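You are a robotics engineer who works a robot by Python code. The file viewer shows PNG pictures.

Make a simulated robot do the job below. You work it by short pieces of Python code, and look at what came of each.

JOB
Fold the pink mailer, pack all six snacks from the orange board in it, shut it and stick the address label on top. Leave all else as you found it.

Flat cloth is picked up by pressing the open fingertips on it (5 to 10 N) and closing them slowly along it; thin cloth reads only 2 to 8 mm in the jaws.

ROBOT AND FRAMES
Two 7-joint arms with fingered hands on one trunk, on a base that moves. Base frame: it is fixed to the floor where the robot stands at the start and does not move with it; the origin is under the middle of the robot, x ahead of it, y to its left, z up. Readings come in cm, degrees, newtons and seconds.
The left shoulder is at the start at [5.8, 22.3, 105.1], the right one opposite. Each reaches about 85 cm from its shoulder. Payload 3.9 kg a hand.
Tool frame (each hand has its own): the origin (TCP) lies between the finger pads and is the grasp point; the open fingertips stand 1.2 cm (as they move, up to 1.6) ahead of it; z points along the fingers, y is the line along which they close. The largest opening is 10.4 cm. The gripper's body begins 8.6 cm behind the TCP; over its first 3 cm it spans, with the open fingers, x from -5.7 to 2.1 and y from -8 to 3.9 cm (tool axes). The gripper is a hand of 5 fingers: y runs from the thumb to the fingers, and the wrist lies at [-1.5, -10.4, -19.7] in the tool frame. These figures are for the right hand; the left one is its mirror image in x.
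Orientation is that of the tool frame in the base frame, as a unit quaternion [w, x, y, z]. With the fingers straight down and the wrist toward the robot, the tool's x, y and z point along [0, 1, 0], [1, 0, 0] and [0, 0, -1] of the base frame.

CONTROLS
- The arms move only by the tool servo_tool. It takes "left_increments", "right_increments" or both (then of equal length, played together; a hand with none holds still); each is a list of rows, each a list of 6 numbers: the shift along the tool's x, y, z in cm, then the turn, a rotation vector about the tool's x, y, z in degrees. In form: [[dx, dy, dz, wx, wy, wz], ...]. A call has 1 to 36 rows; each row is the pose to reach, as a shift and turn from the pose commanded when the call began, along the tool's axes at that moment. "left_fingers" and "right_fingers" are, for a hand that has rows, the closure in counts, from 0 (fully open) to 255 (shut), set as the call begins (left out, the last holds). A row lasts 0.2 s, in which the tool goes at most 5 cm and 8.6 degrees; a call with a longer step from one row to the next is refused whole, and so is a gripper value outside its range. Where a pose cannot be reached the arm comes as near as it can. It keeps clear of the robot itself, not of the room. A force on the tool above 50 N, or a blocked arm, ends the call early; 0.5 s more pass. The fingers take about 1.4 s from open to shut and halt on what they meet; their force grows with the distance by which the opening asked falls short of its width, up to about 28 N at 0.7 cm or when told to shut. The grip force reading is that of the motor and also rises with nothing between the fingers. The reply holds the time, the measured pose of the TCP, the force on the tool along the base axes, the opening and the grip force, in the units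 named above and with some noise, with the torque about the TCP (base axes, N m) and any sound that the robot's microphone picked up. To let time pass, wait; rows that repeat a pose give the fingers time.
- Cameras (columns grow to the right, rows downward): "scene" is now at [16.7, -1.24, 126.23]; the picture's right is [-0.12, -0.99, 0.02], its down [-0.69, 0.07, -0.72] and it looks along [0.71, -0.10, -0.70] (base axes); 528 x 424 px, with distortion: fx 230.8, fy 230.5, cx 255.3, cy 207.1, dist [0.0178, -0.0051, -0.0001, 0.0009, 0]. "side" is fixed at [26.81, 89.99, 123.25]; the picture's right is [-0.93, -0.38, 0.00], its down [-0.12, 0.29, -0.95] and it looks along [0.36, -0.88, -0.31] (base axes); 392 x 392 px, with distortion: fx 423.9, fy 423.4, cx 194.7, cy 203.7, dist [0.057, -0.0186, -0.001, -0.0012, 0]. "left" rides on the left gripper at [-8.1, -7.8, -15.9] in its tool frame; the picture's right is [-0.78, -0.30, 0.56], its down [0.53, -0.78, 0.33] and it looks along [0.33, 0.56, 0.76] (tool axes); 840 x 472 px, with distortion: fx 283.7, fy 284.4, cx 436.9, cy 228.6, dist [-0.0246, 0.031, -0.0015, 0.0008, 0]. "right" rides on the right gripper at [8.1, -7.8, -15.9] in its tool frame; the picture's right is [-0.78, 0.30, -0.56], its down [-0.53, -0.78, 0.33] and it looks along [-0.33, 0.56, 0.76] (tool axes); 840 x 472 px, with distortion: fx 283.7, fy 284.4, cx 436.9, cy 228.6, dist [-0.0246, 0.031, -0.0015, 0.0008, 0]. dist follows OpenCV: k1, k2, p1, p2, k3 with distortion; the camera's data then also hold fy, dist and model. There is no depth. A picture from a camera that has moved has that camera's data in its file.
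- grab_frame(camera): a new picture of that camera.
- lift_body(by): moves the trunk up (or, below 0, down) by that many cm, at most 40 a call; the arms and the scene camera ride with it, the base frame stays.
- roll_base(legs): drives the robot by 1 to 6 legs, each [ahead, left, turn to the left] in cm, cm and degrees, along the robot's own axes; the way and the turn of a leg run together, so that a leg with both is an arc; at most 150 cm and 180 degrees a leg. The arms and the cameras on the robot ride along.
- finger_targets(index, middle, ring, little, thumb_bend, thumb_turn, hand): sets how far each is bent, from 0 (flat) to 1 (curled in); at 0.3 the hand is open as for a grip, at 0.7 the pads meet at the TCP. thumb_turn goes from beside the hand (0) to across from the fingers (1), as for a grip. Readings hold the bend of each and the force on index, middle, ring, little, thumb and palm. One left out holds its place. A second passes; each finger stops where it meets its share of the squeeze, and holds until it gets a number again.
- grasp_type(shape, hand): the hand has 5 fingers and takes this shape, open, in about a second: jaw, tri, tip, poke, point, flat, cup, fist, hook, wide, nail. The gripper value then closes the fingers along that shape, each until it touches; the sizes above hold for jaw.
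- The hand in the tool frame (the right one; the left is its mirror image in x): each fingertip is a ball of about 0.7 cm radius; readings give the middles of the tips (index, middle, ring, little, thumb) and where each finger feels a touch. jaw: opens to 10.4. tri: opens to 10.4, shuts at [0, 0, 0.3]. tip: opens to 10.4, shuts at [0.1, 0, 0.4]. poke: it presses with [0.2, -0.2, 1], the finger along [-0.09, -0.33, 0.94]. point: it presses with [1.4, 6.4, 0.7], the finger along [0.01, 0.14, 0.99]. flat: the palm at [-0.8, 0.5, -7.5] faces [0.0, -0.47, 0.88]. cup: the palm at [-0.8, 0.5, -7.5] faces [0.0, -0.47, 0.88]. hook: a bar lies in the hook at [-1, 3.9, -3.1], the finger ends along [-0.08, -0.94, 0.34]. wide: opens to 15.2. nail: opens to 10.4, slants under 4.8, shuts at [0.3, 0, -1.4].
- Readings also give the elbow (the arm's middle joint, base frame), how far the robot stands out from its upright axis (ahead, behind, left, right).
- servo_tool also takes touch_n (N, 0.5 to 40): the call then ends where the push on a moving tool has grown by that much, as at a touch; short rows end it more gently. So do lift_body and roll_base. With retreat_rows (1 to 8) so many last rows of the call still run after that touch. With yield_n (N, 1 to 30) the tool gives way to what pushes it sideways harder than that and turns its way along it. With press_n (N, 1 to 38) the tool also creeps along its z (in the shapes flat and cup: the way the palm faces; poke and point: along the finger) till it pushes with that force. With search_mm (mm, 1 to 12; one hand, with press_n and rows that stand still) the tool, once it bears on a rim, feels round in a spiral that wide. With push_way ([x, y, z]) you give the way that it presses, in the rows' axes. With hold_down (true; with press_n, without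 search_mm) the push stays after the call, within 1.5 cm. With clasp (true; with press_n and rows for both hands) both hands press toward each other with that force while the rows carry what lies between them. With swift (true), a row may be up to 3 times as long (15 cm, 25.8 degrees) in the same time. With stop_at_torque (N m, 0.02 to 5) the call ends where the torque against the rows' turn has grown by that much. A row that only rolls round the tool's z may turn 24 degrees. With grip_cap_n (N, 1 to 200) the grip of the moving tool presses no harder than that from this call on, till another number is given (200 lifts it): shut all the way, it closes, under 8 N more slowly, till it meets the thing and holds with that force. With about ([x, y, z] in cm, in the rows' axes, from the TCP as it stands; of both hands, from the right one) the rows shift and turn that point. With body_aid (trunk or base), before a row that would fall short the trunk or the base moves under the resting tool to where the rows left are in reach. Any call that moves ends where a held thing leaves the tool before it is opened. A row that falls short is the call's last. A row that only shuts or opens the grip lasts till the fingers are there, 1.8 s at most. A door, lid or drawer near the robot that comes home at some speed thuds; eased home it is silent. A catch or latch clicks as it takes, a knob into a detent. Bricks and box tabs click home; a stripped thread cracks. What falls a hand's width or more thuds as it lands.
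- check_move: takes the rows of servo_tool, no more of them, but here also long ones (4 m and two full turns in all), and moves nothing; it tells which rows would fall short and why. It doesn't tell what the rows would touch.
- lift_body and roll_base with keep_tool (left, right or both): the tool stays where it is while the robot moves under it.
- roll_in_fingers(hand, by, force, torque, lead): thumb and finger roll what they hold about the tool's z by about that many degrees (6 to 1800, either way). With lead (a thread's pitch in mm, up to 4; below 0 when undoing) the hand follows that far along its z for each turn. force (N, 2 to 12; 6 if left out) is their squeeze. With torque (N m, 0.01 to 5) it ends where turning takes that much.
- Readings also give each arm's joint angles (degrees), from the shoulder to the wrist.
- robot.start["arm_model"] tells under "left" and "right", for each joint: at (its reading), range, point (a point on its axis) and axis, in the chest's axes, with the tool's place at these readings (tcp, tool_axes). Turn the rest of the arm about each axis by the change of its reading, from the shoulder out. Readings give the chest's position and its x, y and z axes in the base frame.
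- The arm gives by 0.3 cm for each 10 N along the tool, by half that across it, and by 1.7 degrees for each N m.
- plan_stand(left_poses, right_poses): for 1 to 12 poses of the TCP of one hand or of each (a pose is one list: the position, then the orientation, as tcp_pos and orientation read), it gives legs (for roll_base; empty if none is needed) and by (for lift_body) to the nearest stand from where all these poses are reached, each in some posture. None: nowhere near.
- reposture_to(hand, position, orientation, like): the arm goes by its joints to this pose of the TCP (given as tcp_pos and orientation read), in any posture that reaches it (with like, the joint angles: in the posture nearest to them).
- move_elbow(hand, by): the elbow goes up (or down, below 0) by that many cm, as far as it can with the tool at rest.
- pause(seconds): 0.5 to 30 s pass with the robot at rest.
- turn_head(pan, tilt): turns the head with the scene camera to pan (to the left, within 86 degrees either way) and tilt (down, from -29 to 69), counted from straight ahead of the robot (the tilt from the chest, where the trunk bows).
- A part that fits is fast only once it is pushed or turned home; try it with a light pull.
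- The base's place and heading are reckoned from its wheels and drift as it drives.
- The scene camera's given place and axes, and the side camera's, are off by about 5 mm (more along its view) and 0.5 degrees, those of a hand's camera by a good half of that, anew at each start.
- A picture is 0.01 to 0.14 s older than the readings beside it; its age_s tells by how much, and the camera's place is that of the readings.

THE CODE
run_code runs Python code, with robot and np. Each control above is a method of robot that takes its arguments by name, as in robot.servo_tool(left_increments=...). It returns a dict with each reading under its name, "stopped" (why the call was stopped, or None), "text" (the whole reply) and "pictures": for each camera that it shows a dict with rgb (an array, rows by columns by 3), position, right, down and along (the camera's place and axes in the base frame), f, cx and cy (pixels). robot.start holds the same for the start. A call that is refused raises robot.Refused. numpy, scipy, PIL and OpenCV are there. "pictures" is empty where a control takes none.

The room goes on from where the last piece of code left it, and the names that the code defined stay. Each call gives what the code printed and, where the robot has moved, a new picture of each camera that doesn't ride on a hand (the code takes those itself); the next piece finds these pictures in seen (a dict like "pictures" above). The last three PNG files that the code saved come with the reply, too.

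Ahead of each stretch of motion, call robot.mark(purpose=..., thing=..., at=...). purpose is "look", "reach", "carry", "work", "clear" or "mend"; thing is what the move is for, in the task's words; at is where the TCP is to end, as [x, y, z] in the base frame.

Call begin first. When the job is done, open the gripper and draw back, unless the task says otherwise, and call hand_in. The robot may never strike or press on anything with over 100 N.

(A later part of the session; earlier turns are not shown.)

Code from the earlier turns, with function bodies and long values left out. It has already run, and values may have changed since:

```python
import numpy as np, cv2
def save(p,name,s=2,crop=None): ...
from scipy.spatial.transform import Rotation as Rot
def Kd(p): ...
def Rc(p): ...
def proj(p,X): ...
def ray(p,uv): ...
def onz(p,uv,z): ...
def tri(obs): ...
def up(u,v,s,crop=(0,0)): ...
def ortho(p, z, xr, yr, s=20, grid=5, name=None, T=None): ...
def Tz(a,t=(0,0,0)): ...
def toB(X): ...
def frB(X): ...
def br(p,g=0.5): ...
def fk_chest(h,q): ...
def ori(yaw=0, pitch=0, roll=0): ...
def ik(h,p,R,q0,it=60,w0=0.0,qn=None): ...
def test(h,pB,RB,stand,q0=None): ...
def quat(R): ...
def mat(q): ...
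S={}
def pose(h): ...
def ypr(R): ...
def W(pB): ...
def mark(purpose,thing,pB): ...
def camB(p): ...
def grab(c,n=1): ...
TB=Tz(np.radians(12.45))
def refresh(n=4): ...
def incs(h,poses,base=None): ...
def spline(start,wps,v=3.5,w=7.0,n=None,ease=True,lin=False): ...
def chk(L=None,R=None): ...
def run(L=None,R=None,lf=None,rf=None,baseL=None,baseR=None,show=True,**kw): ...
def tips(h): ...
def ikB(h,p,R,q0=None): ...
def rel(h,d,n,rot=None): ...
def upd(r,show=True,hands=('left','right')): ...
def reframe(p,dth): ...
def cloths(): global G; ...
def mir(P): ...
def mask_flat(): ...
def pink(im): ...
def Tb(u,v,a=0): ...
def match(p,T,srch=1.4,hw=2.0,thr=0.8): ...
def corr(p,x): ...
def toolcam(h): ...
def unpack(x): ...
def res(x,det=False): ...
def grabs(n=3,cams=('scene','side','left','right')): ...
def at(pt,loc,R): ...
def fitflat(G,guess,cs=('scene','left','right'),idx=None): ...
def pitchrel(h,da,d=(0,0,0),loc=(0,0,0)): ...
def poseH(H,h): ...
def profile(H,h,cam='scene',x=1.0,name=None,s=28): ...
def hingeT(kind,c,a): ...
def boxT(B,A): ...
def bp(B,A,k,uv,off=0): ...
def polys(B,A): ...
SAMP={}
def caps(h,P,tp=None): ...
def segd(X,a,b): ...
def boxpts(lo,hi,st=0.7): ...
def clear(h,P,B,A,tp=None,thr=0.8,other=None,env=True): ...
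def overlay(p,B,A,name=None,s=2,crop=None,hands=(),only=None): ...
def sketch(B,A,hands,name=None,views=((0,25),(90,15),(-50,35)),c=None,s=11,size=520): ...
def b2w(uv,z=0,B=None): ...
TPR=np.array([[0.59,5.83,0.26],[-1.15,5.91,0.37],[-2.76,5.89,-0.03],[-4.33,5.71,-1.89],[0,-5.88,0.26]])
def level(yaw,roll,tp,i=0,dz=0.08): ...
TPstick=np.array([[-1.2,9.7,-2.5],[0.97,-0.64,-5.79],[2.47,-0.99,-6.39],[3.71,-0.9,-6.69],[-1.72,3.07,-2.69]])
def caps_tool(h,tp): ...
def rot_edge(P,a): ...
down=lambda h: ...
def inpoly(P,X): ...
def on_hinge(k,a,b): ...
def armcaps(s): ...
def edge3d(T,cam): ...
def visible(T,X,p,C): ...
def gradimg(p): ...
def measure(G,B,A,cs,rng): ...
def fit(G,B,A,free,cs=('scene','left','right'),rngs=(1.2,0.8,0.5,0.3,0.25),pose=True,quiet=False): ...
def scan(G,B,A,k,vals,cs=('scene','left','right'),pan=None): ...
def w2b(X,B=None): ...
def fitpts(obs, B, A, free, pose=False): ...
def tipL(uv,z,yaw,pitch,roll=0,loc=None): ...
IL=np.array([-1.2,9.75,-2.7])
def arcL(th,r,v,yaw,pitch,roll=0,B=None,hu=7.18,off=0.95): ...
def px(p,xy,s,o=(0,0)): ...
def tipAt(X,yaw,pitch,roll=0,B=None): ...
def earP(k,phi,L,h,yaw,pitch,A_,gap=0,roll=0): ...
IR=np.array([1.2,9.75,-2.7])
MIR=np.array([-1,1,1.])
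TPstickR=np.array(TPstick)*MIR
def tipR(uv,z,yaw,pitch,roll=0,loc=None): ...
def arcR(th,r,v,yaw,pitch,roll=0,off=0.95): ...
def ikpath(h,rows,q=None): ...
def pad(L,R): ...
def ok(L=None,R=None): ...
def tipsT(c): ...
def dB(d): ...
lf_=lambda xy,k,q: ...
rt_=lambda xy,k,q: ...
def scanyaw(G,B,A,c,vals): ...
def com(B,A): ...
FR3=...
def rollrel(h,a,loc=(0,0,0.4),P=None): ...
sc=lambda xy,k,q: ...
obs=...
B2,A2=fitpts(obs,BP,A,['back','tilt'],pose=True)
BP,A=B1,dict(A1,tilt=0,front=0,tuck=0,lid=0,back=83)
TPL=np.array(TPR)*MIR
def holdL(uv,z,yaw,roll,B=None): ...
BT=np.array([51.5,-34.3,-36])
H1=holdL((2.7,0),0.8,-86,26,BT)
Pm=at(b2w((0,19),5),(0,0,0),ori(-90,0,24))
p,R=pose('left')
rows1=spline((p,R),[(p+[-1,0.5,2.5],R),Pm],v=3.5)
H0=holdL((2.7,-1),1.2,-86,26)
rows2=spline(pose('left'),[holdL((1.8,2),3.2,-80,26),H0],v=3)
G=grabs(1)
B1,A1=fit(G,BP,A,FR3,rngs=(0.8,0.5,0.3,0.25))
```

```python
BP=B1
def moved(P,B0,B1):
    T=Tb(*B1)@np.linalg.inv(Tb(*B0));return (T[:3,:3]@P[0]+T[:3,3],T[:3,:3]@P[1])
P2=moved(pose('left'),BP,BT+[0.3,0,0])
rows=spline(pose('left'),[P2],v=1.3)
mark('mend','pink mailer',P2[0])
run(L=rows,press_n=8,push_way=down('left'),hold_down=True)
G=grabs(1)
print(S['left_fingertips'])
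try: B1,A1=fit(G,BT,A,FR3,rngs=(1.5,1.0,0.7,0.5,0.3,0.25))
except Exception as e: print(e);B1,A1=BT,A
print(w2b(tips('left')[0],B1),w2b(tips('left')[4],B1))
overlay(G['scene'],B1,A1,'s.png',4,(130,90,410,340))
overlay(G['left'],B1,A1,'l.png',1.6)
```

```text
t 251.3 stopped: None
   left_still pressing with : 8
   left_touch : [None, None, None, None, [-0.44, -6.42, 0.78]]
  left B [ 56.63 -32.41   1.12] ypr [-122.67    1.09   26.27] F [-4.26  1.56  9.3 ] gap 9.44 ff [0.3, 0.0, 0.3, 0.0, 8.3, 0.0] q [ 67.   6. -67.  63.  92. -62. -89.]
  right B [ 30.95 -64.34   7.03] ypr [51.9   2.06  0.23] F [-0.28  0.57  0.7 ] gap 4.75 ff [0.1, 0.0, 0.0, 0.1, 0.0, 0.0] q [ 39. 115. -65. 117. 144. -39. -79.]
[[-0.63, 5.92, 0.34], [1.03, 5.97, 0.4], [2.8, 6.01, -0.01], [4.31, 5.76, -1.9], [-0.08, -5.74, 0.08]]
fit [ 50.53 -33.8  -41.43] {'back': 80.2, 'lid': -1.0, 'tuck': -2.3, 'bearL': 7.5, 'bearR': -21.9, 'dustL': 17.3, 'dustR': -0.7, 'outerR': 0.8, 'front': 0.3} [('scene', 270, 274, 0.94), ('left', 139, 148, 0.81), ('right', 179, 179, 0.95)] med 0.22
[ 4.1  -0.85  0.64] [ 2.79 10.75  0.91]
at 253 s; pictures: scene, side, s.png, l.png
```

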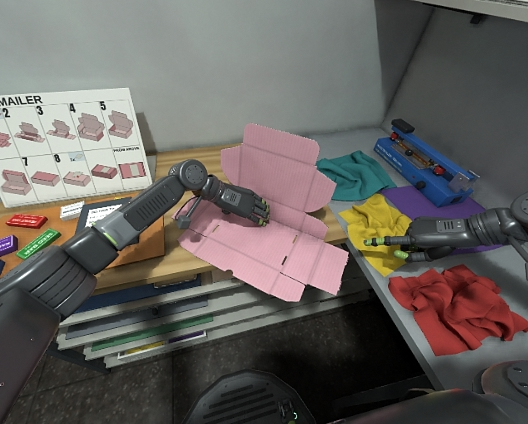

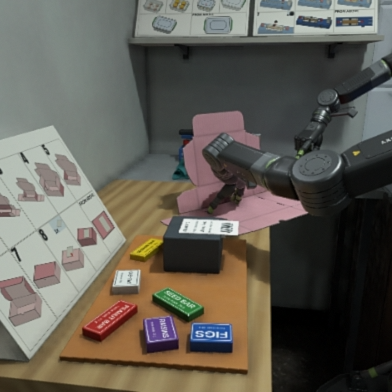

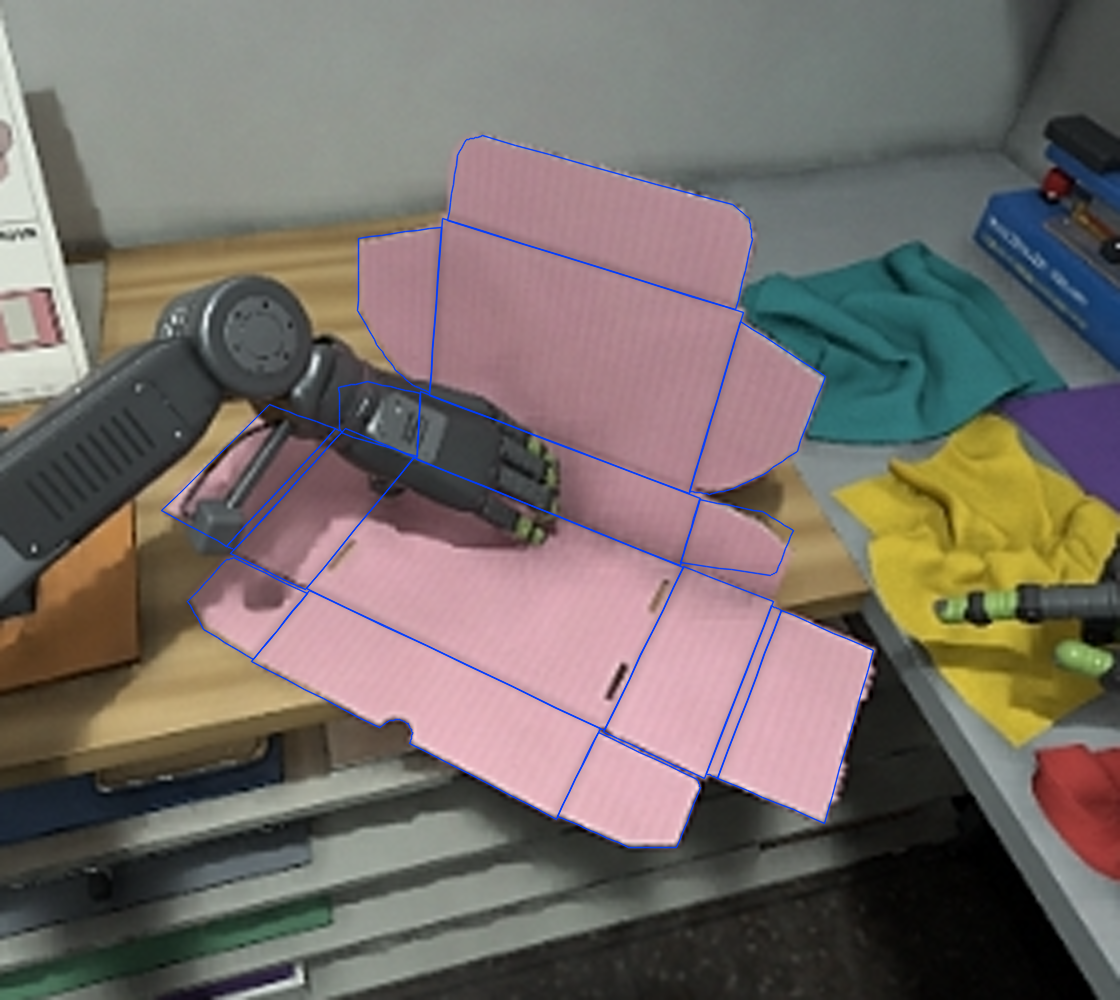

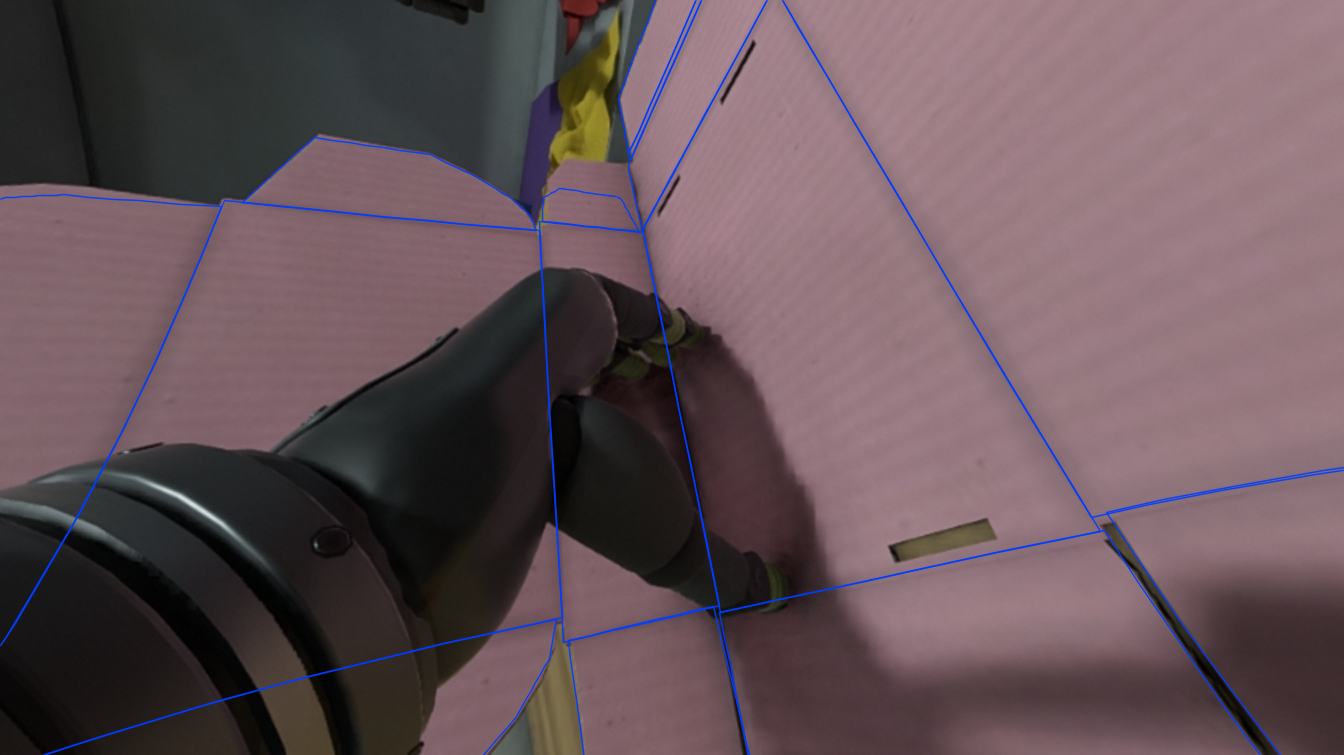

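```python
BP,A=B1,dict(back=82,dustL=19,bearL=-2)
def mind(h,P,A_,keys,tp,B=None):
    T=boxT(BP if B is None else B,A_);C=caps(h,P,tp);best=(9,None)
    for k in keys:
        X=SAMP[k]@T[k][:3,:3].T+T[k][:3,3]-0.12*T[k][:3,2]
        for n,a,b,r in C:
            if n[:3] in('wri','cam','for'): continue
            d=segd(X,a,b).min()-r-0.12
            if d<best[0]: best=(d,k+':'+n)
    return best
def onpanel(h,k,uv,A_,yaw,pitch,roll=0,keys=None,gap=0,loc=None,tp=None):
    loc=(IR if h=='right' else IL) if loc is None else loc;tp=(TPstickR if h=='right' else TPstick) if tp is None else tp
    R=ori(yaw+BP[2],pitch,roll)
    for off in np.arange(5,0.85,-0.1):
        P=at(bp(BP,A_,k,uv,-off),loc,R);d=mind(h,P,A_,keys or [k],tp)
        if d[0]<gap: break
    return P
def rep(h,rows,As,tp,oth=None,thr=0.9,q=None):
    for P,a,(q,ep,er,pts) in zip(rows,As,ikpath(h,rows,q)):
        print(w2b(P[0]+P[1]@np.array(tp[0])),np.round(q),round(ep,1),clear(h,P,BP,a,tp=tp,thr=thr,other=oth))
FW=[(0,4.4,60,22),(25,4.8,62,22),(55,5.2,66,16),(90,5.3,72,4),(115,5.4,78,-8),(142,5.5,84,-20)]
AF=[dict(A,front=w[0]) for w in FW]
PF=[onpanel('right','front',(-7.18-w[1],-5),a,w[2],w[3],keys=['front','fearR']) for w,a in zip(FW,AF)]
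A3=dict(A,front=82)
E1=[(0,70,-10),(45,80,-10),(90,90,-10),(132,100,-10)];AE1=[dict(A3,fearR=w[0]) for w in E1]
PE1=[onpanel('right','fearR',(-10.2,-16),a,w[1],w[2]) for w,a in zip(E1,AE1)]
E2=[(0,105,-5),(45,95,-5),(90,80,-5),(132,70,-5)];AE2=[dict(A3,fearR=72,bearR=w[0]) for w in E2]
PE2=[onpanel('right','bearR',(10.2,-16),a,w[1],w[2]) for w,a in zip(E2,AE2)]
SF=[(0,65,8),(30,70,10),(60,80,5),(90,90,-5)];AS=[dict(A3,fearR=80,bearR=80,outerR=w[0]) for w in SF]
PS=[onpanel('right','innerR',(-3,-22.5),a,w[1],w[2],keys=['innerR','outerR']) for w,a in zip(SF,AS)]
CP=list(S['chest position']);oth=caps('left',pose('left'))
for dz,du in ((0,0),(10,0),(0,-7),(6,-5)):
    S['chest position']=list(np.array(CP)+TB[:3,:3]@np.array([du,0,dz]))
    print('=== dz',dz,'du',du,'L',np.round(ikB('left',*pose('left'))[0]))
    rows=PF+PE1+PE2+PS
    if dz==10: rep('right',rows,AF+AE1+AE2+AS,TPstickR,oth)
    else:
        o=ikpath('right',rows);print([int(x[0][3]) for x in o],[int(x[0][4]) for x in o],[round(x[1],1) for x in o if x[1]>0.1])
S['chest position']=CP
```

```text
=== dz 0 du 0 L [ 67.   6. -67.  62.  92. -62. -90.]
[130, 136, 144, 144, 144, 144, 144, 143, 132, 124, 97, 114, 128, 131, 136, 142, 142, 135] [140, 142, 156, 164, 164, 164, 164, 155, 148, 143, 140, 128, 130, 157, 120, 109, 98, 50] [np.float64(1.2), np.float64(3.4), np.float64(4.3), np.float64(6.3), np.float64(2.7)]
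=== dz 10 du 0 L [  60.    1.  -68.   48.   92.  -57. -104.]
[-11.58  -5.    -4.5 ] [  4.  46. -73. 110. 126.  48. -85.] 0.0 {'fearR:palm': 0.06}
[-13.35  -5.    -1.77] [  4.  48. -74. 116. 128.  50. -90.] 0.0 {'fearR:palm': 0.08}
[-13.77  -5.     1.84] [   9.   54.  -75.  128.  146.   52. -104.] 0.0 {'fearR:palm': 0.08, 'fearR:little1': 0.42}
[-10.88  -5.     5.4 ] [  88.   49. -147.  138.  164.   58.  -74.] 0.3 {'fearR:little1': 0.09, 'fearR:little2': 0.24}
[-5.89 -5.    5.46] [  94.   62. -147.  131.  164.   36.  -83.] 2.1 {'fearR:middle1': 0.08, 'front:index2': 0.14, 'fearR:middle2': 0.23, 'front:middle1': 0.44, 'front:middle2': 0.59, 'fearR:ring1': 0.64, 'fearR:ring2': 0.79}
[-3.46 -5.    4.27] [  98.   61. -147.  119.  164.   14.  -82.] 4.0 {'front:index2': 0.03}
[ -8.69 -16.     2.94] [  82.   77. -147.  143.  164.   49.  -95.] 1.4 {'fearR:index2': 0.12}
[ -4.87 -15.31   3.47] [  89.   83. -147.  134.  164.   31. -104.] 2.5 {'fearR:index2': 0.12}
[ -2.65 -12.1    3.79] [  95.   76. -147.  120.  164.   10. -101.] 3.1 {'fearR:index2': 0.12}
[-3.19 -8.47  3.71] [ 106.   62. -144.  117.   76.  -23.   -2.] 0.0 {'fearR:index2': 0.12}
[  8.69 -16.     2.94] [  92.   72. -127.   89.  131.  -36.  -77.] 0.0 {'yellow:thumb1': -0.15, 'yellow:thumb2': -0.05, 'bearR:index2': 0.11, 'yellow:ring1': 0.77}
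[  4.87 -15.31   3.47] [  99.   78. -136.  106.  108.  -25.  -47.] 0.0 {'bearR:index2': 0.11}
[  2.65 -12.1    3.79] [  95.   77. -134.  119.   53.  -23.   22.] 0.0 {'bearR:index2': 0.11}
[ 3.19 -8.47  3.71] [  85.   71. -122.  122.   35.  -33.   51.] 0.0 {'bearR:index2': 0.11}
[ -3.  -22.5  -2.2] [  43.   84. -116.  120.  -59.  -33.  122.] 0.0 {'innerR:index2': 0.04, 'innerR:index1': 0.15}
[ -3.   -21.5    4.84] [  48.   95. -112.  129.  -57.  -21.  116.] 0.0 {'innerR:index2': 0.04}
[ -3.   -17.76   9.31] [ 13.  99. -61. 133.   7. -10.  58.] 0.0 {'innerR:index2': 0.04}
[ -3.   -12.29  11.31] [-37. 118.  -2. 131.  56. -12.  28.] 0.0 {'innerR:index2': 0.04}
=== dz 0 du -7 L [  75.   -9.  -62.   24.   99.  -68. -113.]
[124, 130, 138, 139, 117, 112, 143, 131, 118, 109, 82, 100, 115, 117, 130, 135, 132, 122] [154, 157, 164, 164, 164, 99, 50, 71, 89, 101, 128, 112, 83, 66, 0, 39, 82, 90] [np.float64(1.8), np.float64(4.1)]
=== dz 6 du -5 L [  68.   -7.  -64.   28.   97.  -63. -114.]
[114, 121, 131, 136, 124, 114, 140, 130, 118, 110, 82, 100, 114, 116, 123, 130, 131, 124] [142, 145, 164, 164, 164, 84, 29, 55, 77, 94, 130, 112, 72, 52, -40, -17, 63, 80] [np.float64(0.9), np.float64(2.8)]
at 253 s; pictures: none, as the robot has not moved
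```

```python
FW=[(0,4.0,55,-5),(25,4.3,58,-10),(55,4.8,62,-22),(90,5.0,66,-32),(115,5.3,70,-36),(142,5.5,74,-38)]
AF=[dict(A,front=w[0]) for w in FW]
PF=[onpanel('right','front',(-7.18-w[1],-4),a,w[2],w[3],keys=['front','fearR']) for w,a in zip(FW,AF)]
E1=[(0,72,-30),(45,85,-25),(90,95,-22),(132,100,-22)];AE1=[dict(A3,fearR=w[0]) for w in E1]
PE1=[onpanel('right','fearR',(-10.4,-16),a,w[1],w[2]) for w,a in zip(E1,AE1)]
E2=[(0,105,-12),(45,92,-12),(90,78,-12),(132,68,-12)];AE2=[dict(A3,fearR=72,bearR=w[0]) for w in E2]
PE2=[onpanel('right','bearR',(10.4,-16),a,w[1],w[2]) for w,a in zip(E2,AE2)]
SF=[(0,72,-5),(30,78,-5),(60,85,-10),(90,90,-15)];AS=[dict(A3,fearR=80,bearR=80,outerR=w[0]) for w in SF]
PS=[onpanel('right','innerR',(0,-22.5),a,w[1],w[2],keys=['innerR','outerR']) for w,a in zip(SF,AS)]
for dz,du in ((0,0),(10,0),(10,-4)):
    S['chest position']=list(np.array(CP)+TB[:3,:3]@np.array([du,0,dz]))
    print('=== dz',dz,'du',du,'L',np.round(ikB('left',*pose('left'))[0]))
    rows=PF+PE1+PE2+PS
    if du==-4: rep('right',rows,AF+AE1+AE2+AS,TPstickR,oth,q=np.array([20,60,-50,125,90,-40,-30.]))
    else:
        o=ikpath('right',rows,np.array([20,60,-50,125,90,-40,-30.]));print([int(x[0][3]) for x in o],[int(x[0][4]) for x in o],[round(x[1],1) for x in o if x[1]>0.1])
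S['chest position']=CP
```

```text
=== dz 0 du 0 L [ 67.   6. -67.  62.  92. -62. -90.]
[140, 143, 140, 129, 122, 116, 144, 137, 127, 123, 99, 117, 128, 129, 132, 136, 133, 127] [3, 12, 51, 70, 75, 76, 76, 77, 80, 79, 99, 91, 74, 64, 40, 84, 101, 101] [np.float64(0.6)]
=== dz 10 du 0 L [  60.    1.  -68.   48.   92.  -57. -104.]
[123, 129, 133, 125, 118, 112, 139, 131, 121, 117, 92, 109, 120, 121, 118, 126, 128, 125] [-4, 1, 24, 44, 51, 54, 50, 58, 63, 62, 86, 78, 59, 48, 23, 14, 28, 37] []
=== dz 10 du -4 L [  65.   -9.  -63.   23.   98.  -61. -120.]
[-11.18  -4.    -4.9 ] [  1.  31. -44. 119.   1. -70.  41.] 0.0 {'front:middle1': -0.95, 'fearR:ring1': -0.88, 'fearR:little1': -0.78, 'fearR:little2': -0.78, 'fearR:middle1': -0.53, 'fearR:palm': -0.41, 'front:palm': -0.26}
[-13.19  -4.    -2.61] [  5.  31. -45. 125.   7. -81.  37.] 0.0 {'fearR:little1': -0.79, 'fearR:ring1': -0.68, 'front:ring1': -0.43, 'fearR:palm': -0.06, 'front:palm': 0.2, 'fearR:little2': 0.23, 'front:middle1': 0.5}
[-11.24  -4.     3.11] [  20.   29.  -39.  126.   29. -104.   32.] 0.0 {'front:index2': 0.1, 'fearR:ring1': 0.43, 'front:middle1': 0.48, 'fearR:ring2': 0.58, 'front:ring1': 0.61, 'front:middle2': 0.63, 'fearR:middle1': 0.69}
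[-8.18 -4.    5.1 ] [  33.   28.  -38.  117.   43. -114.   27.] 0.0 {'front:index2': 0.03}
[-5.85 -4.    5.33] [  39.   30.  -40.  110.   49. -114.   22.] 0.0 {'front:index2': 0.05}
[-3.46 -4.    4.27] [  43.   32.  -43.  103.   52. -111.   15.] 0.0 {'front:index2': 0.03}
[ -8.72 -16.     3.14] [ 17.  55. -34. 133.  52. -95.  23.] 0.0 {'fearR:index2': 0.12}
[ -4.9  -15.31   3.67] [ 18.  61. -31. 124.  59. -83.   1.] 0.0 {'fearR:index2': 0.12}
[ -2.68 -12.1    3.98] [ 26.  56. -34. 114.  63. -82. -15.] 0.0 {'fearR:index2': 0.12}
[-3.22 -8.47  3.91] [ 32.  49. -38. 109.  62. -86. -19.] 0.0 {'fearR:index2': 0.12}
[  8.62 -16.     3.15] [ 29.  57. -29.  84.  82. -74. -57.] 0.0 {'bearR:index2': 0.03}
[  4.83 -15.24   3.68] [ 18.  64. -27. 102.  76. -64. -31.] 0.0 {'bearR:index2': 0.03}
[  2.68 -12.     3.98] [ 16.  61. -29. 113.  60. -65.  -3.] 0.0 {'bearR:index2': 0.03}
[ 3.29 -8.4   3.9 ] [ 20.  53. -32. 114.  49. -71.  12.] 0.0 {'bearR:index2': 0.03}
[ -0.  -22.5  -3.2] [-21.  76. -22. 114.  48. -25.  10.] 0.0 {'grey:little1': -0.82, 'grey:little2': -0.6, 'yellow:palm': -0.21, 'innerR:index1': 0.01, 'yellow:little1': 0.04, 'grey:ring2': 0.05, 'innerR:index2': 0.14}
[  0.   -21.7    4.49] [-22.  97. -21. 122.  60. -17.  10.] 0.0 {'innerR:index2': 0.08, 'innerR:index1': 0.81}
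[ -0.   -17.76   9.31] [-37. 102.   8. 122.  83. -31.  -5.] 0.0 {'innerR:index2': 0.02}
[  0.   -12.29  11.31] [-47. 120.  21. 118.  96. -30.  -6.] 0.0 {'innerR:index2': 0.02}
at 253 s; pictures: none, as the robot has not moved
```

```python
RNG=np.array(robot.start['arm_model']['right']['range'])
def qmargin(q,h='right'):
    rg=np.array(robot.start['arm_model'][h]['range']);return float(np.min(np.minimum(q-rg[:,0],rg[:,1]-q)))
S['chest position']=list(np.array(CP)+[0,0,10])
q0=np.array([10,45,-45,125,20,-60,20.])
for th,r in ((0,5.0),(25,5.2),(55,5.3)):
    a=dict(A,front=th);res=[]
    for yw in (35,45,55,65):
        for pt in (-20,-8,4,16):
            for rl in (0,20,40):
                P=onpanel('right','front',(-7.18-r,0),a,yw,pt,rl,keys=['front','fearR'])
                c=clear('right',P,BP,a,tp=TPstickR,thr=3)
                o=min([v for k,v in c.items() if not k.startswith('front:index')]+[3])
                if o<0.6: continue
                q,ep,er,pts=ikB('right',*P,q0=q0)
                if ep<0.05: res.append((round(qmargin(q)),o,yw,pt,rl,w2b(P[0]+P[1]@IR),np.round(q)))
    print(th)
    for x in sorted(res,key=lambda x:-x[0])[:9]: print('  ',x)
S['chest position']=CP
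```

```text
0
   (32, 1.45, 35, 16, 0, array([-12.18,  -0.  ,  -1.5 ]), array([-17.,   9., -45., 111., -53., -61.,  64.]))
   (29, 0.69, 35, 16, 20, array([-12.18,  -0.  ,  -1.5 ]), array([-25.,   6., -33., 112., -45., -38.,  68.]))
   (27, 1.13, 35, 4, 0, array([-12.18,  -0.  ,  -2.1 ]), array([ -9.,  12., -48., 117., -35., -77.,  56.]))
   (25, 1.57, 35, 16, 40, array([-12.18,  -0.  ,  -1.5 ]), array([-29.,   2., -24., 109., -26., -17.,  63.]))
   (24, 0.82, 35, -8, 0, array([-12.18,  -0.  ,  -2.8 ]), array([ -1.,  12., -48., 120., -18., -91.,  54.]))
25
   (28, 0.7, 45, 16, 40, array([-12.32,   0.  ,   1.39]), array([-25.,  17., -29., 116.,  -8., -22.,  56.]))
   (27, 2.12, 35, 16, 0, array([-12.32,   0.  ,   1.39]), array([-16.,  10., -48., 117., -52., -67.,  61.]))
   (27, 2.01, 35, 16, 40, array([-12.32,   0.  ,   1.39]), array([-30.,   4., -26., 115., -26., -22.,  64.]))
   (26, 1.37, 35, 16, 20, array([-12.32,   0.  ,   1.39]), array([-24.,   8., -36., 118., -43., -44.,  67.]))
   (21, 1.94, 35, 4, 0, array([-12.4 ,   0.  ,   1.21]), array([ -7.,  12., -50., 123., -34., -84.,  54.]))
   (19, 0.8, 35, 4, 20, array([-12.44,   0.  ,   1.12]), array([-16.,  16., -40., 125., -22., -61.,  60.]))
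   (16, 1.95, 35, -8, 0, array([-12.57,   0.  ,   0.85]), array([  2.,  12., -50., 125., -18., -99.,  53.]))
   (15, 0.72, 35, -8, 20, array([-12.65,   0.  ,   0.67]), array([ -7.,  20., -40., 129.,  -3., -76.,  58.]))
   (8, 1.01, 45, -20, 0, array([-12.82,   0.  ,   0.3 ]), array([  12.,   17.,  -47.,  125.,    7., -107.,   48.]))
55
   (24, 2.77, 35, 16, 40, array([-11.04,  -0.  ,   3.87]), array([-28.,   7., -27., 120., -23., -28.,  64.]))
   (23, 2.95, 35, 16, 0, array([-11.04,  -0.  ,   3.87]), array([-13.,  12., -48., 121., -48., -71.,  57.]))
   (23, 1.23, 45, 16, 40, array([-11.04,  -0.  ,   3.87]), array([-23.,  19., -28., 121.,  -5., -27.,  56.]))
   (22, 2.19, 35, 16, 20, array([-11.04,  -0.  ,   3.87]), array([-22.,  10., -37., 122., -39., -49.,  64.]))
   (19, 1.23, 45, 16, 0, array([-11.04,  -0.  ,   3.87]), array([-14.,  19., -45., 125., -37., -63.,  51.]))
   (17, 2.68, 35, 4, 0, array([-11.04,  -0.  ,   3.87]), array([ -4.,  13., -50., 127., -31., -89.,  52.]))
   (17, 0.9, 35, 4, 40, array([-11.04,  -0.  ,   3.87]), array([-20.,  20., -30., 127.,  -3., -43.,  61.]))
   (15, 1.48, 35, 4, 20, array([-11.04,  -0.  ,   3.87]), array([-13.,  18., -40., 129., -19., -67.,  59.]))
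   (14, 1.04, 45, 4, 0, array([-11.04,  -0.  ,   3.87]), array([ -3.,  21., -48., 130., -21., -83.,  47.]))
at 253 s; pictures: none, as the robot has not moved
```

```python
CP=list(S['chest position']);CA=[list(x) for x in S['chest axes']]
def fake(a,l,t,dz=0):
    x,y,hd=S['robot x, y, heading'];c=np.array([x,y,0]);Rz=Rot.from_euler('z',t,degrees=True).as_matrix()
    d=Rot.from_euler('z',hd+t/2,degrees=True).as_matrix()@np.array([a,l,dz])
    S['chest position']=list(c+d+Rz@(np.array(CP)-c));S['chest axes']=[list(Rz@np.array(v)) for v in CA]
def unfake(): S['chest position']=list(CP);S['chest axes']=[list(x) for x in CA]
FW=[(0,5.0,35,10),(25,5.2,38,10),(55,5.3,42,5),(90,5.3,48,-5),(115,5.4,54,-14),(142,5.5,60,-22)]
AF=[dict(A,front=w[0]) for w in FW]
PF=[onpanel('right','front',(-7.18-w[1],-1.5),a,w[2],w[3],keys=['front','fearR']) for w,a in zip(FW,AF)]
E1=[(0,68,-22),(45,80,-18),(90,90,-15),(132,95,-15)];AE1=[dict(A3,fearR=w[0]) for w in E1]
PE1=[onpanel('right','fearR',(-10.4,-16),a,w[1],w[2]) for w,a in zip(E1,AE1)]
SF=[(0,55,5),(30,65,5),(60,80,0),(90,90,-10)];AS=[dict(A3,fearR=80,bearR=80,outerR=w[0]) for w in SF]
PS=[onpanel('right','innerR',(-3,-21.5),a,w[1],w[2],keys=['innerR','outerR']) for w,a in zip(SF,AS)]
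for leg in ((-8,0,-22),(-10,0,-18),(-12,0,-25)):
    fake(*leg)
    print('===',leg,'L',np.round(ikB('left',*pose('left'))[0]),'R',np.round(ikB('right',*pose('right'))[0]),toB(S['chest position']))
    rows=PF+PE1+PE2+PS
    if leg[0]==-10: rep('right',rows,AF+AE1+AE2+AS,TPstickR,oth,q=np.array([10,30,-45,115,10,-50,20.]))
    else:
        o=ikpath('right',rows,np.array([10,30,-45,115,10,-50,20.]));print([int(x[0][3]) for x in o],[int(qmargin(x[0])) for x in o],[round(x[1],1) for x in o if x[1]>0.1])
unfake()
print(S['stands out'],S['robot x, y, heading'])
```

```text
=== (-8, 0, -22) L [ 65.  28. -60.  65.  95. -60. -89.] R [ 51.  50. -34.  86.  94. -83. -52.] [ -5.92 -19.34 116.15]
[114, 119, 120, 114, 104, 91, 119, 108, 95, 88, 49, 77, 91, 92, 120, 122, 112, 99] [22, 22, 20, 8, 1, 0, 1, 10, 16, 17, 22, 22, 23, 24, 23, 21, 31, 23] []
=== (-10, 0, -18) L [ 69.  19. -60.  50.  96. -64. -98.] R [ 49.  54. -33.  85.  94. -82. -52.] [ -7.99 -19.41 116.15]
[-12.18  -1.5   -1.8 ] [  9.   0. -48. 113. -23. -79.  35.] 0.0 {'front:index2': 0.08, 'front:index1': 0.68}
[-12.36  -1.5    1.3 ] [ 11.   0. -48. 118. -18. -84.  30.] 0.0 {'front:index2': 0.06}
[-11.04  -1.5    3.87] [ 18.  -1. -42. 120.  -8. -93.  23.] 0.0 {'front:index2': 0.04}
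[-8.18 -1.5   5.4 ] [  30.   -3.  -34.  114.    7. -106.   15.] 0.0 {'front:index2': 0.04}
[-5.8  -1.5   5.42] [  39.   -3.  -29.  103.   16. -113.    8.] 0.0 {'front:index2': 0.03}
[-3.52 -1.5   4.35] [  48.   -2.  -29.   90.   24. -114.    2.] 0.0 {'front:index2': 0.11}
[ -8.72 -16.     3.14] [  38.   26.  -31.  119.   49. -114.    7.] 0.0 {'fearR:index2': 0.12}
[ -4.9  -15.31   3.67] [  43.   30.  -31.  107.   56. -104.  -12.] 0.0 {'fearR:index2': 0.12}
[ -2.68 -12.1    3.98] [ 49.  27. -34.  94.  59. -99. -26.] 0.0 {'fearR:index2': 0.12}
[-3.22 -8.47  3.91] [ 54.  22. -38.  87.  60. -97. -30.] 0.0 {'fearR:index2': 0.12}
[  8.62 -16.     3.15] [ 66.  23. -37.  48.  67. -93. -69.] 0.0 {'bearR:index2': 0.03}
[  4.83 -15.24   3.68] [ 55.  30. -35.  76.  66. -92. -42.] 0.0 {'bearR:index2': 0.03}
[  2.68 -12.     3.98] [ 50.  29. -36.  90.  58. -91. -18.] 0.0 {'bearR:index2': 0.03}
[ 3.29 -8.4   3.9 ] [ 51.  24. -39.  91.  51. -91.  -4.] 0.0 {'bearR:index2': 0.03}
[ -3.  -21.5  -3.4] [  7.  47. -25. 121.  38. -57.   9.] 0.0 {'innerR:index1': 0.06, 'innerR:index2': 0.63}
[ -3.   -20.68   4.25] [ 19.  53. -24. 122.  58. -63.  -0.] 0.0 {'innerR:index1': 0.1, 'innerR:index2': 0.11}
[ -3.   -17.26   8.44] [ 40.  48. -32. 112.  72. -77. -15.] 0.0 {'innerR:index2': 0.06}
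[ -3.   -12.29  10.31] [ 58.  35. -42.  98.  73. -92. -20.] 0.0 {'innerR:index2': 0.06}
=== (-12, 0, -25) L [ 67.  26. -58.  53.  97. -63. -96.] R [ 60.  39. -39.  71.  90. -86. -58.] [ -9.75 -18.18 116.15]
[106, 110, 111, 104, 91, 76, 107, 95, 80, 72, 15, 59, 76, 77, 111, 112, 100, 85] [20, 20, 19, 13, 8, 7, 0, 10, 16, 18, 13, 24, 25, 26, 32, 31, 34, 22] [np.float64(0.7)]
[58.3, 38.1, 31.7, 59.6] [8.1, -20.21, 12.5]
at 253 s; pictures: none, as the robot has not moved
```

```python
mark('reach','pink mailer',pose('right')[0])
r=upd(robot.roll_base(legs=[[-10,0,-18]],keep_tool='both'))
print(S['robot x, y, heading'])
G=grabs(2)
B1,A1=fit(G,BP,A,FR3,rngs=(1.2,0.8,0.5,0.3,0.25))
print(w2b(tips('left')[0],B1),w2b(tips('left')[4],B1))
overlay(G['scene'],B1,A1,'s.png',4,(80,70,360,320))
overlay(G['left'],B1,A1,'l.png',1.6)
```

```text
t 257.4 stopped: None
   left_still pressing with : 8
   left_touch : [[-0.99, 5.67, 1.01], None, None, None, [-0.4, -6.23, 0.82]]
  left B [ 56.78 -32.26   1.2 ] ypr [-122.2     2.57   26.61] F [ 1.37 -0.3   8.3 ] gap 9.1 ff [6.9, 0.0, 0.1, 0.0, 6.3, 0.1] q [ 68.  19. -58.  50.  97. -64. -99.]
  right B [ 31.11 -64.28   6.84] ypr [52.13  1.9   0.43] F [0.63 0.07 0.4 ] gap 4.75 ff [0.0, 0.0, 0.1, 0.0, 0.0, 0.0] q [ 53.  57. -41.  86.  99. -78. -52.]
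[-1.95, -20.72, -5.3]
fit [ 50.59 -33.67 -41.44] {'back': 74.6, 'lid': 4.5, 'tuck': 2.4, 'bearL': 10.8, 'bearR': 1.1, 'dustL': 23.5, 'dustR': 1.5, 'outerR': 0.2, 'front': -1.8} [('scene', 281, 281, 0.93), ('left', 143, 149, 0.88), ('right', 183, 183, 0.96)] med 0.23
[4.11 0.01 0.81] [ 2.86 10.87  0.82]
at 262 s; pictures: scene, side, s.png, l.png
```

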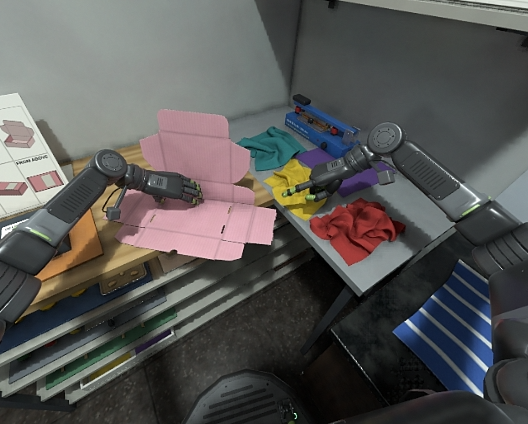

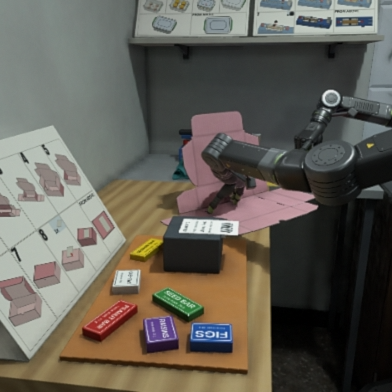

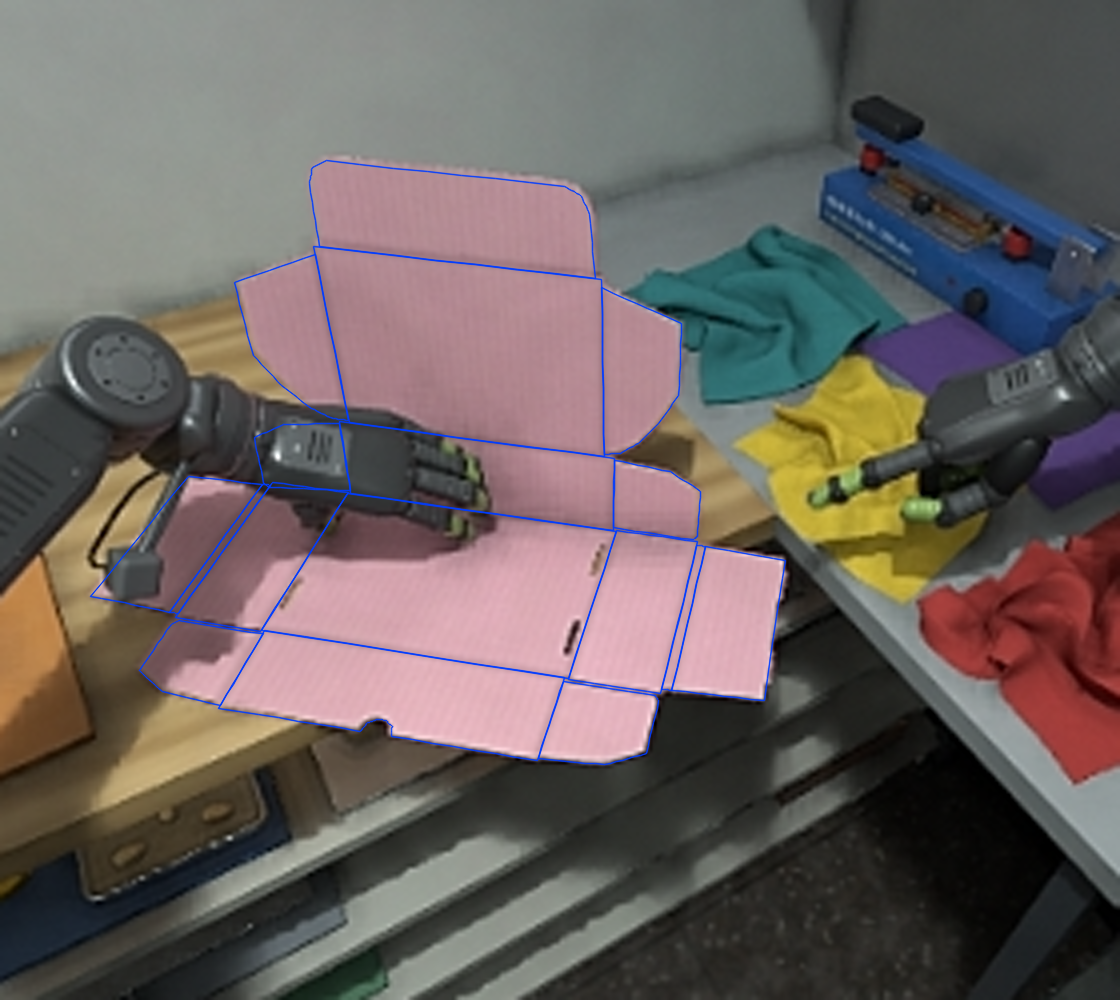

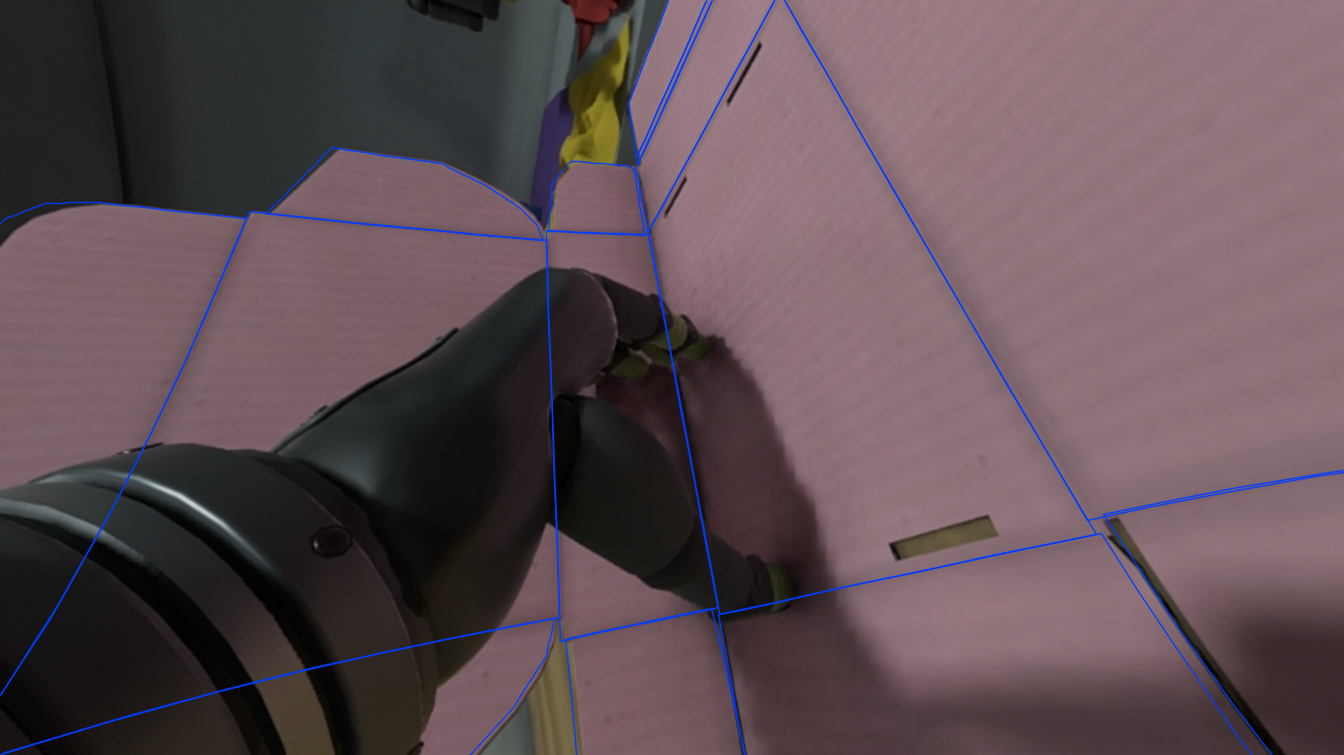

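```python
BP=B1
TH=np.array(S['left_fingertips'][4]);p,R=pose('left');c=p+R@TH;y0=ypr(R)
def about(c,loc,dy,dp,dr=0): return at(c,loc,ori(y0[0]+dy,y0[1]+dp,y0[2]+dr))
rows=[about(c,TH,-1,2.5),about(c,TH,-5,3),about(c,TH,-8,2.0),about(c,TH,-8,-0.3)]
print(np.round(ikB('left',*rows[-1])[0]))
if ok(L=rows):
    mark('work','pink mailer',rows[-1][0])
    run(L=rows,press_n=8,push_way=down('left'),hold_down=True,show=False)
    run(L=[pose('left')]*3,press_n=22,push_way=down('left'),hold_down=True)
    G=grabs(2)
    B1,A1=fit(G,BP,A,FR3,rngs=(0.8,0.5,0.3,0.25))
    print(w2b(tips('left')[0],B1),w2b(tips('left')[4],B1),S['left_fingertips'])
    overlay(G['left'],B1,A1,'l.png',1.6)
```

```text
[  69.   16.  -58.   44.  100.  -71. -109.]
t 266.7 stopped: None
   left_mean force : [-1.76, 4.69, 17.03]
   left_still pressing with : 22
   left_touch : [[-0.8, 5.6, 1.09], None, None, None, [-0.33, -6.17, 0.81]]
   right_mean force : [-0.15, 0.23, 0.05]
  left B [ 56.16 -31.5    1.24] ypr [-129.67    2.63   26.69] F [-1.64  5.07 21.4 ] gap 9.02 ff [15.0, 0.0, 0.0, 0.0, 10.7, 0.1] q [  69.   17.  -57.   44.   99.  -71. -109.]
  right B [ 30.89 -64.18   6.9 ] ypr [52.12  1.81  0.29] F [ 0.17 -0.14  0.4 ] gap 4.75 ff [0.1, 0.0, 0.0, 0.0, 0.0, 0.0] q [ 53.  57. -41.  86.  99. -78. -53.]
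fit [ 50.56 -33.65 -41.44] {'back': 75.7, 'lid': 6.1, 'tuck': -6.0, 'bearL': -3.5, 'bearR': 0.2, 'dustL': 19.2, 'dustR': -3.3, 'outerR': 0.1, 'front': -1.2} [('scene', 289, 289, 0.94), ('left', 162, 170, 0.74), ('right', 187, 195, 0.91)] med 0.24
[2.51 0.38 0.76] [ 2.74 10.97  0.98] [[-0.59, 4.92, 0.47], [1.03, 5.97, 0.4], [2.8, 6.01, -0.01], [4.31, 5.76, -1.9], [0.01, -5.65, 0.04]]
at 271 s; pictures: scene, side, l.png
```

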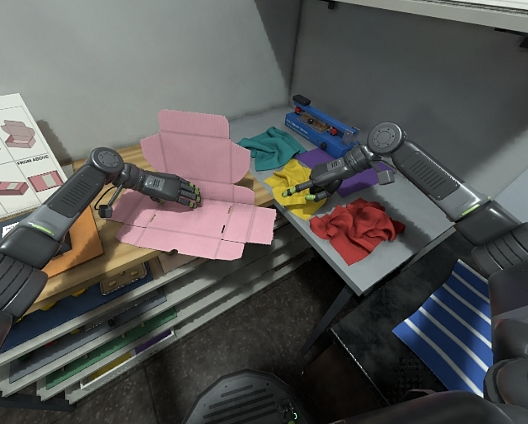

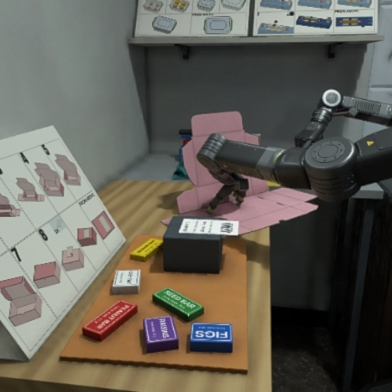

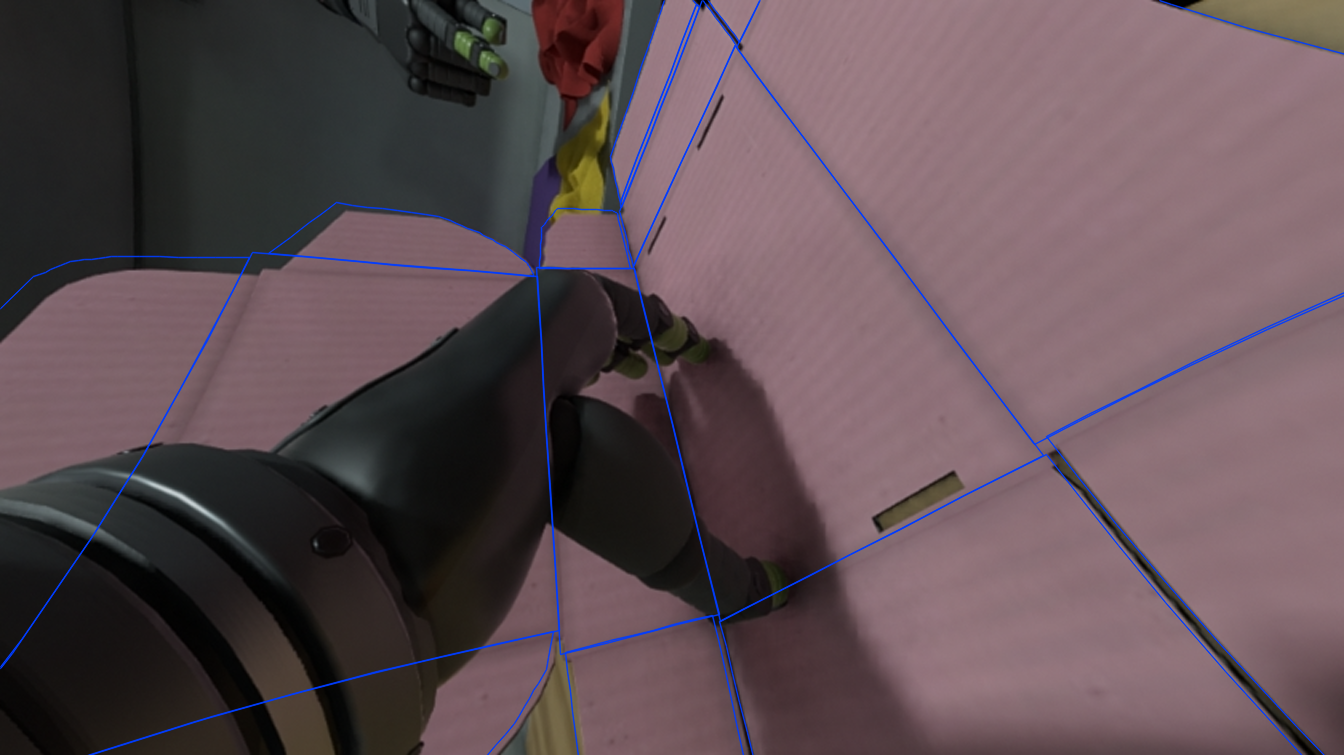

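```python
BP=B1;A=dict(back=81,dustL=19,bearL=-2)
FW=[(0,5.0,35,14),(25,5.1,38,14),(55,5.2,42,11),(90,5.2,48,4),(118,5.3,54,-4),(142,5.5,58,-10)]
AF=[dict(A,front=w[0]) for w in FW]
PF=[onpanel('right','front',(-7.18-w[1],-2.2),a,w[2],w[3],keys=['front','fearR']) for w,a in zip(FW,AF)]
oth=caps('left',pose('left'))
rep('right',PF,AF,TPstickR,oth)
Pin=(PF[0][0]+[0,0,-0.5],PF[0][1])
r1=spline(pose('right'),[tipR((-12,-18),8,62,6),tipR((-18,-8),2.5,40,12),tipR((-16.3,-4.8),-2.0,35,14),Pin],v=4)
print([clear('right',P,BP,A,tp=TPstickR,thr=1.0,other=oth) for P in r1],[int(qmargin(x[0])) for x in ikpath('right',r1)])
r2=spline(Pin,PF[1:5],v=1.4,w=6)
print(len(r1),len(r2),ok(R=r1+r2+[PF[5]]))
```

```text
[-12.18  -2.2   -1.6 ] [ 19.  11. -61. 114. -20. -80.  52.] 0.0 {'front:index2': 0.06, 'front:index1': 0.77}
[-12.22  -2.2    1.35] [ 21.  12. -59. 118. -15. -82.  48.] 0.0 {'front:index2': 0.03}
[-10.98  -2.2    3.79] [ 26.  13. -55. 121.  -4. -86.  41.] 0.0 {'front:index2': 0.03}
[-8.18 -2.2   5.3 ] [ 34.  14. -48. 118.  14. -91.  33.] 0.0 {'front:index2': 0.03}
[-5.57 -2.2   5.25] [ 41.  15. -44. 110.  28. -94.  24.] 0.0 {'front:index2': 0.05}
[-3.46 -2.2   4.27] [ 47.  15. -43. 102.  36. -96.  17.] 0.0 {'front:index2': 0.03}
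[{}, {}, {}, {}, {}, {}, {}, {}, {}, {}, {}, {}, {}, {'front:index2': 0.52, 'front:index1': 0.92}] [41, 39, 28, 18, 10, 4, 0, 0, 1, 6, 13, 22, 28, 31]
right hand would fall short: row 8, 9 (row 8: joint 4 at its end (1 is at the shoulder); short by 4.0 cm and 5.0 degrees; another posture of the arm reaches the last pose; with body_aid the robot looks for a place from which the rows are in reach)
right fingertips at the last pose, as now bent (base frame): [[52.5, -22.3, 88.2], [45.2, -28.9, 93.3], [45.8, -30.3, 93.8], [46.4, -31.2, 94.3], [47.1, -24.9, 90.0]]
14 12 False
at 273 s; pictures: scene, side
```

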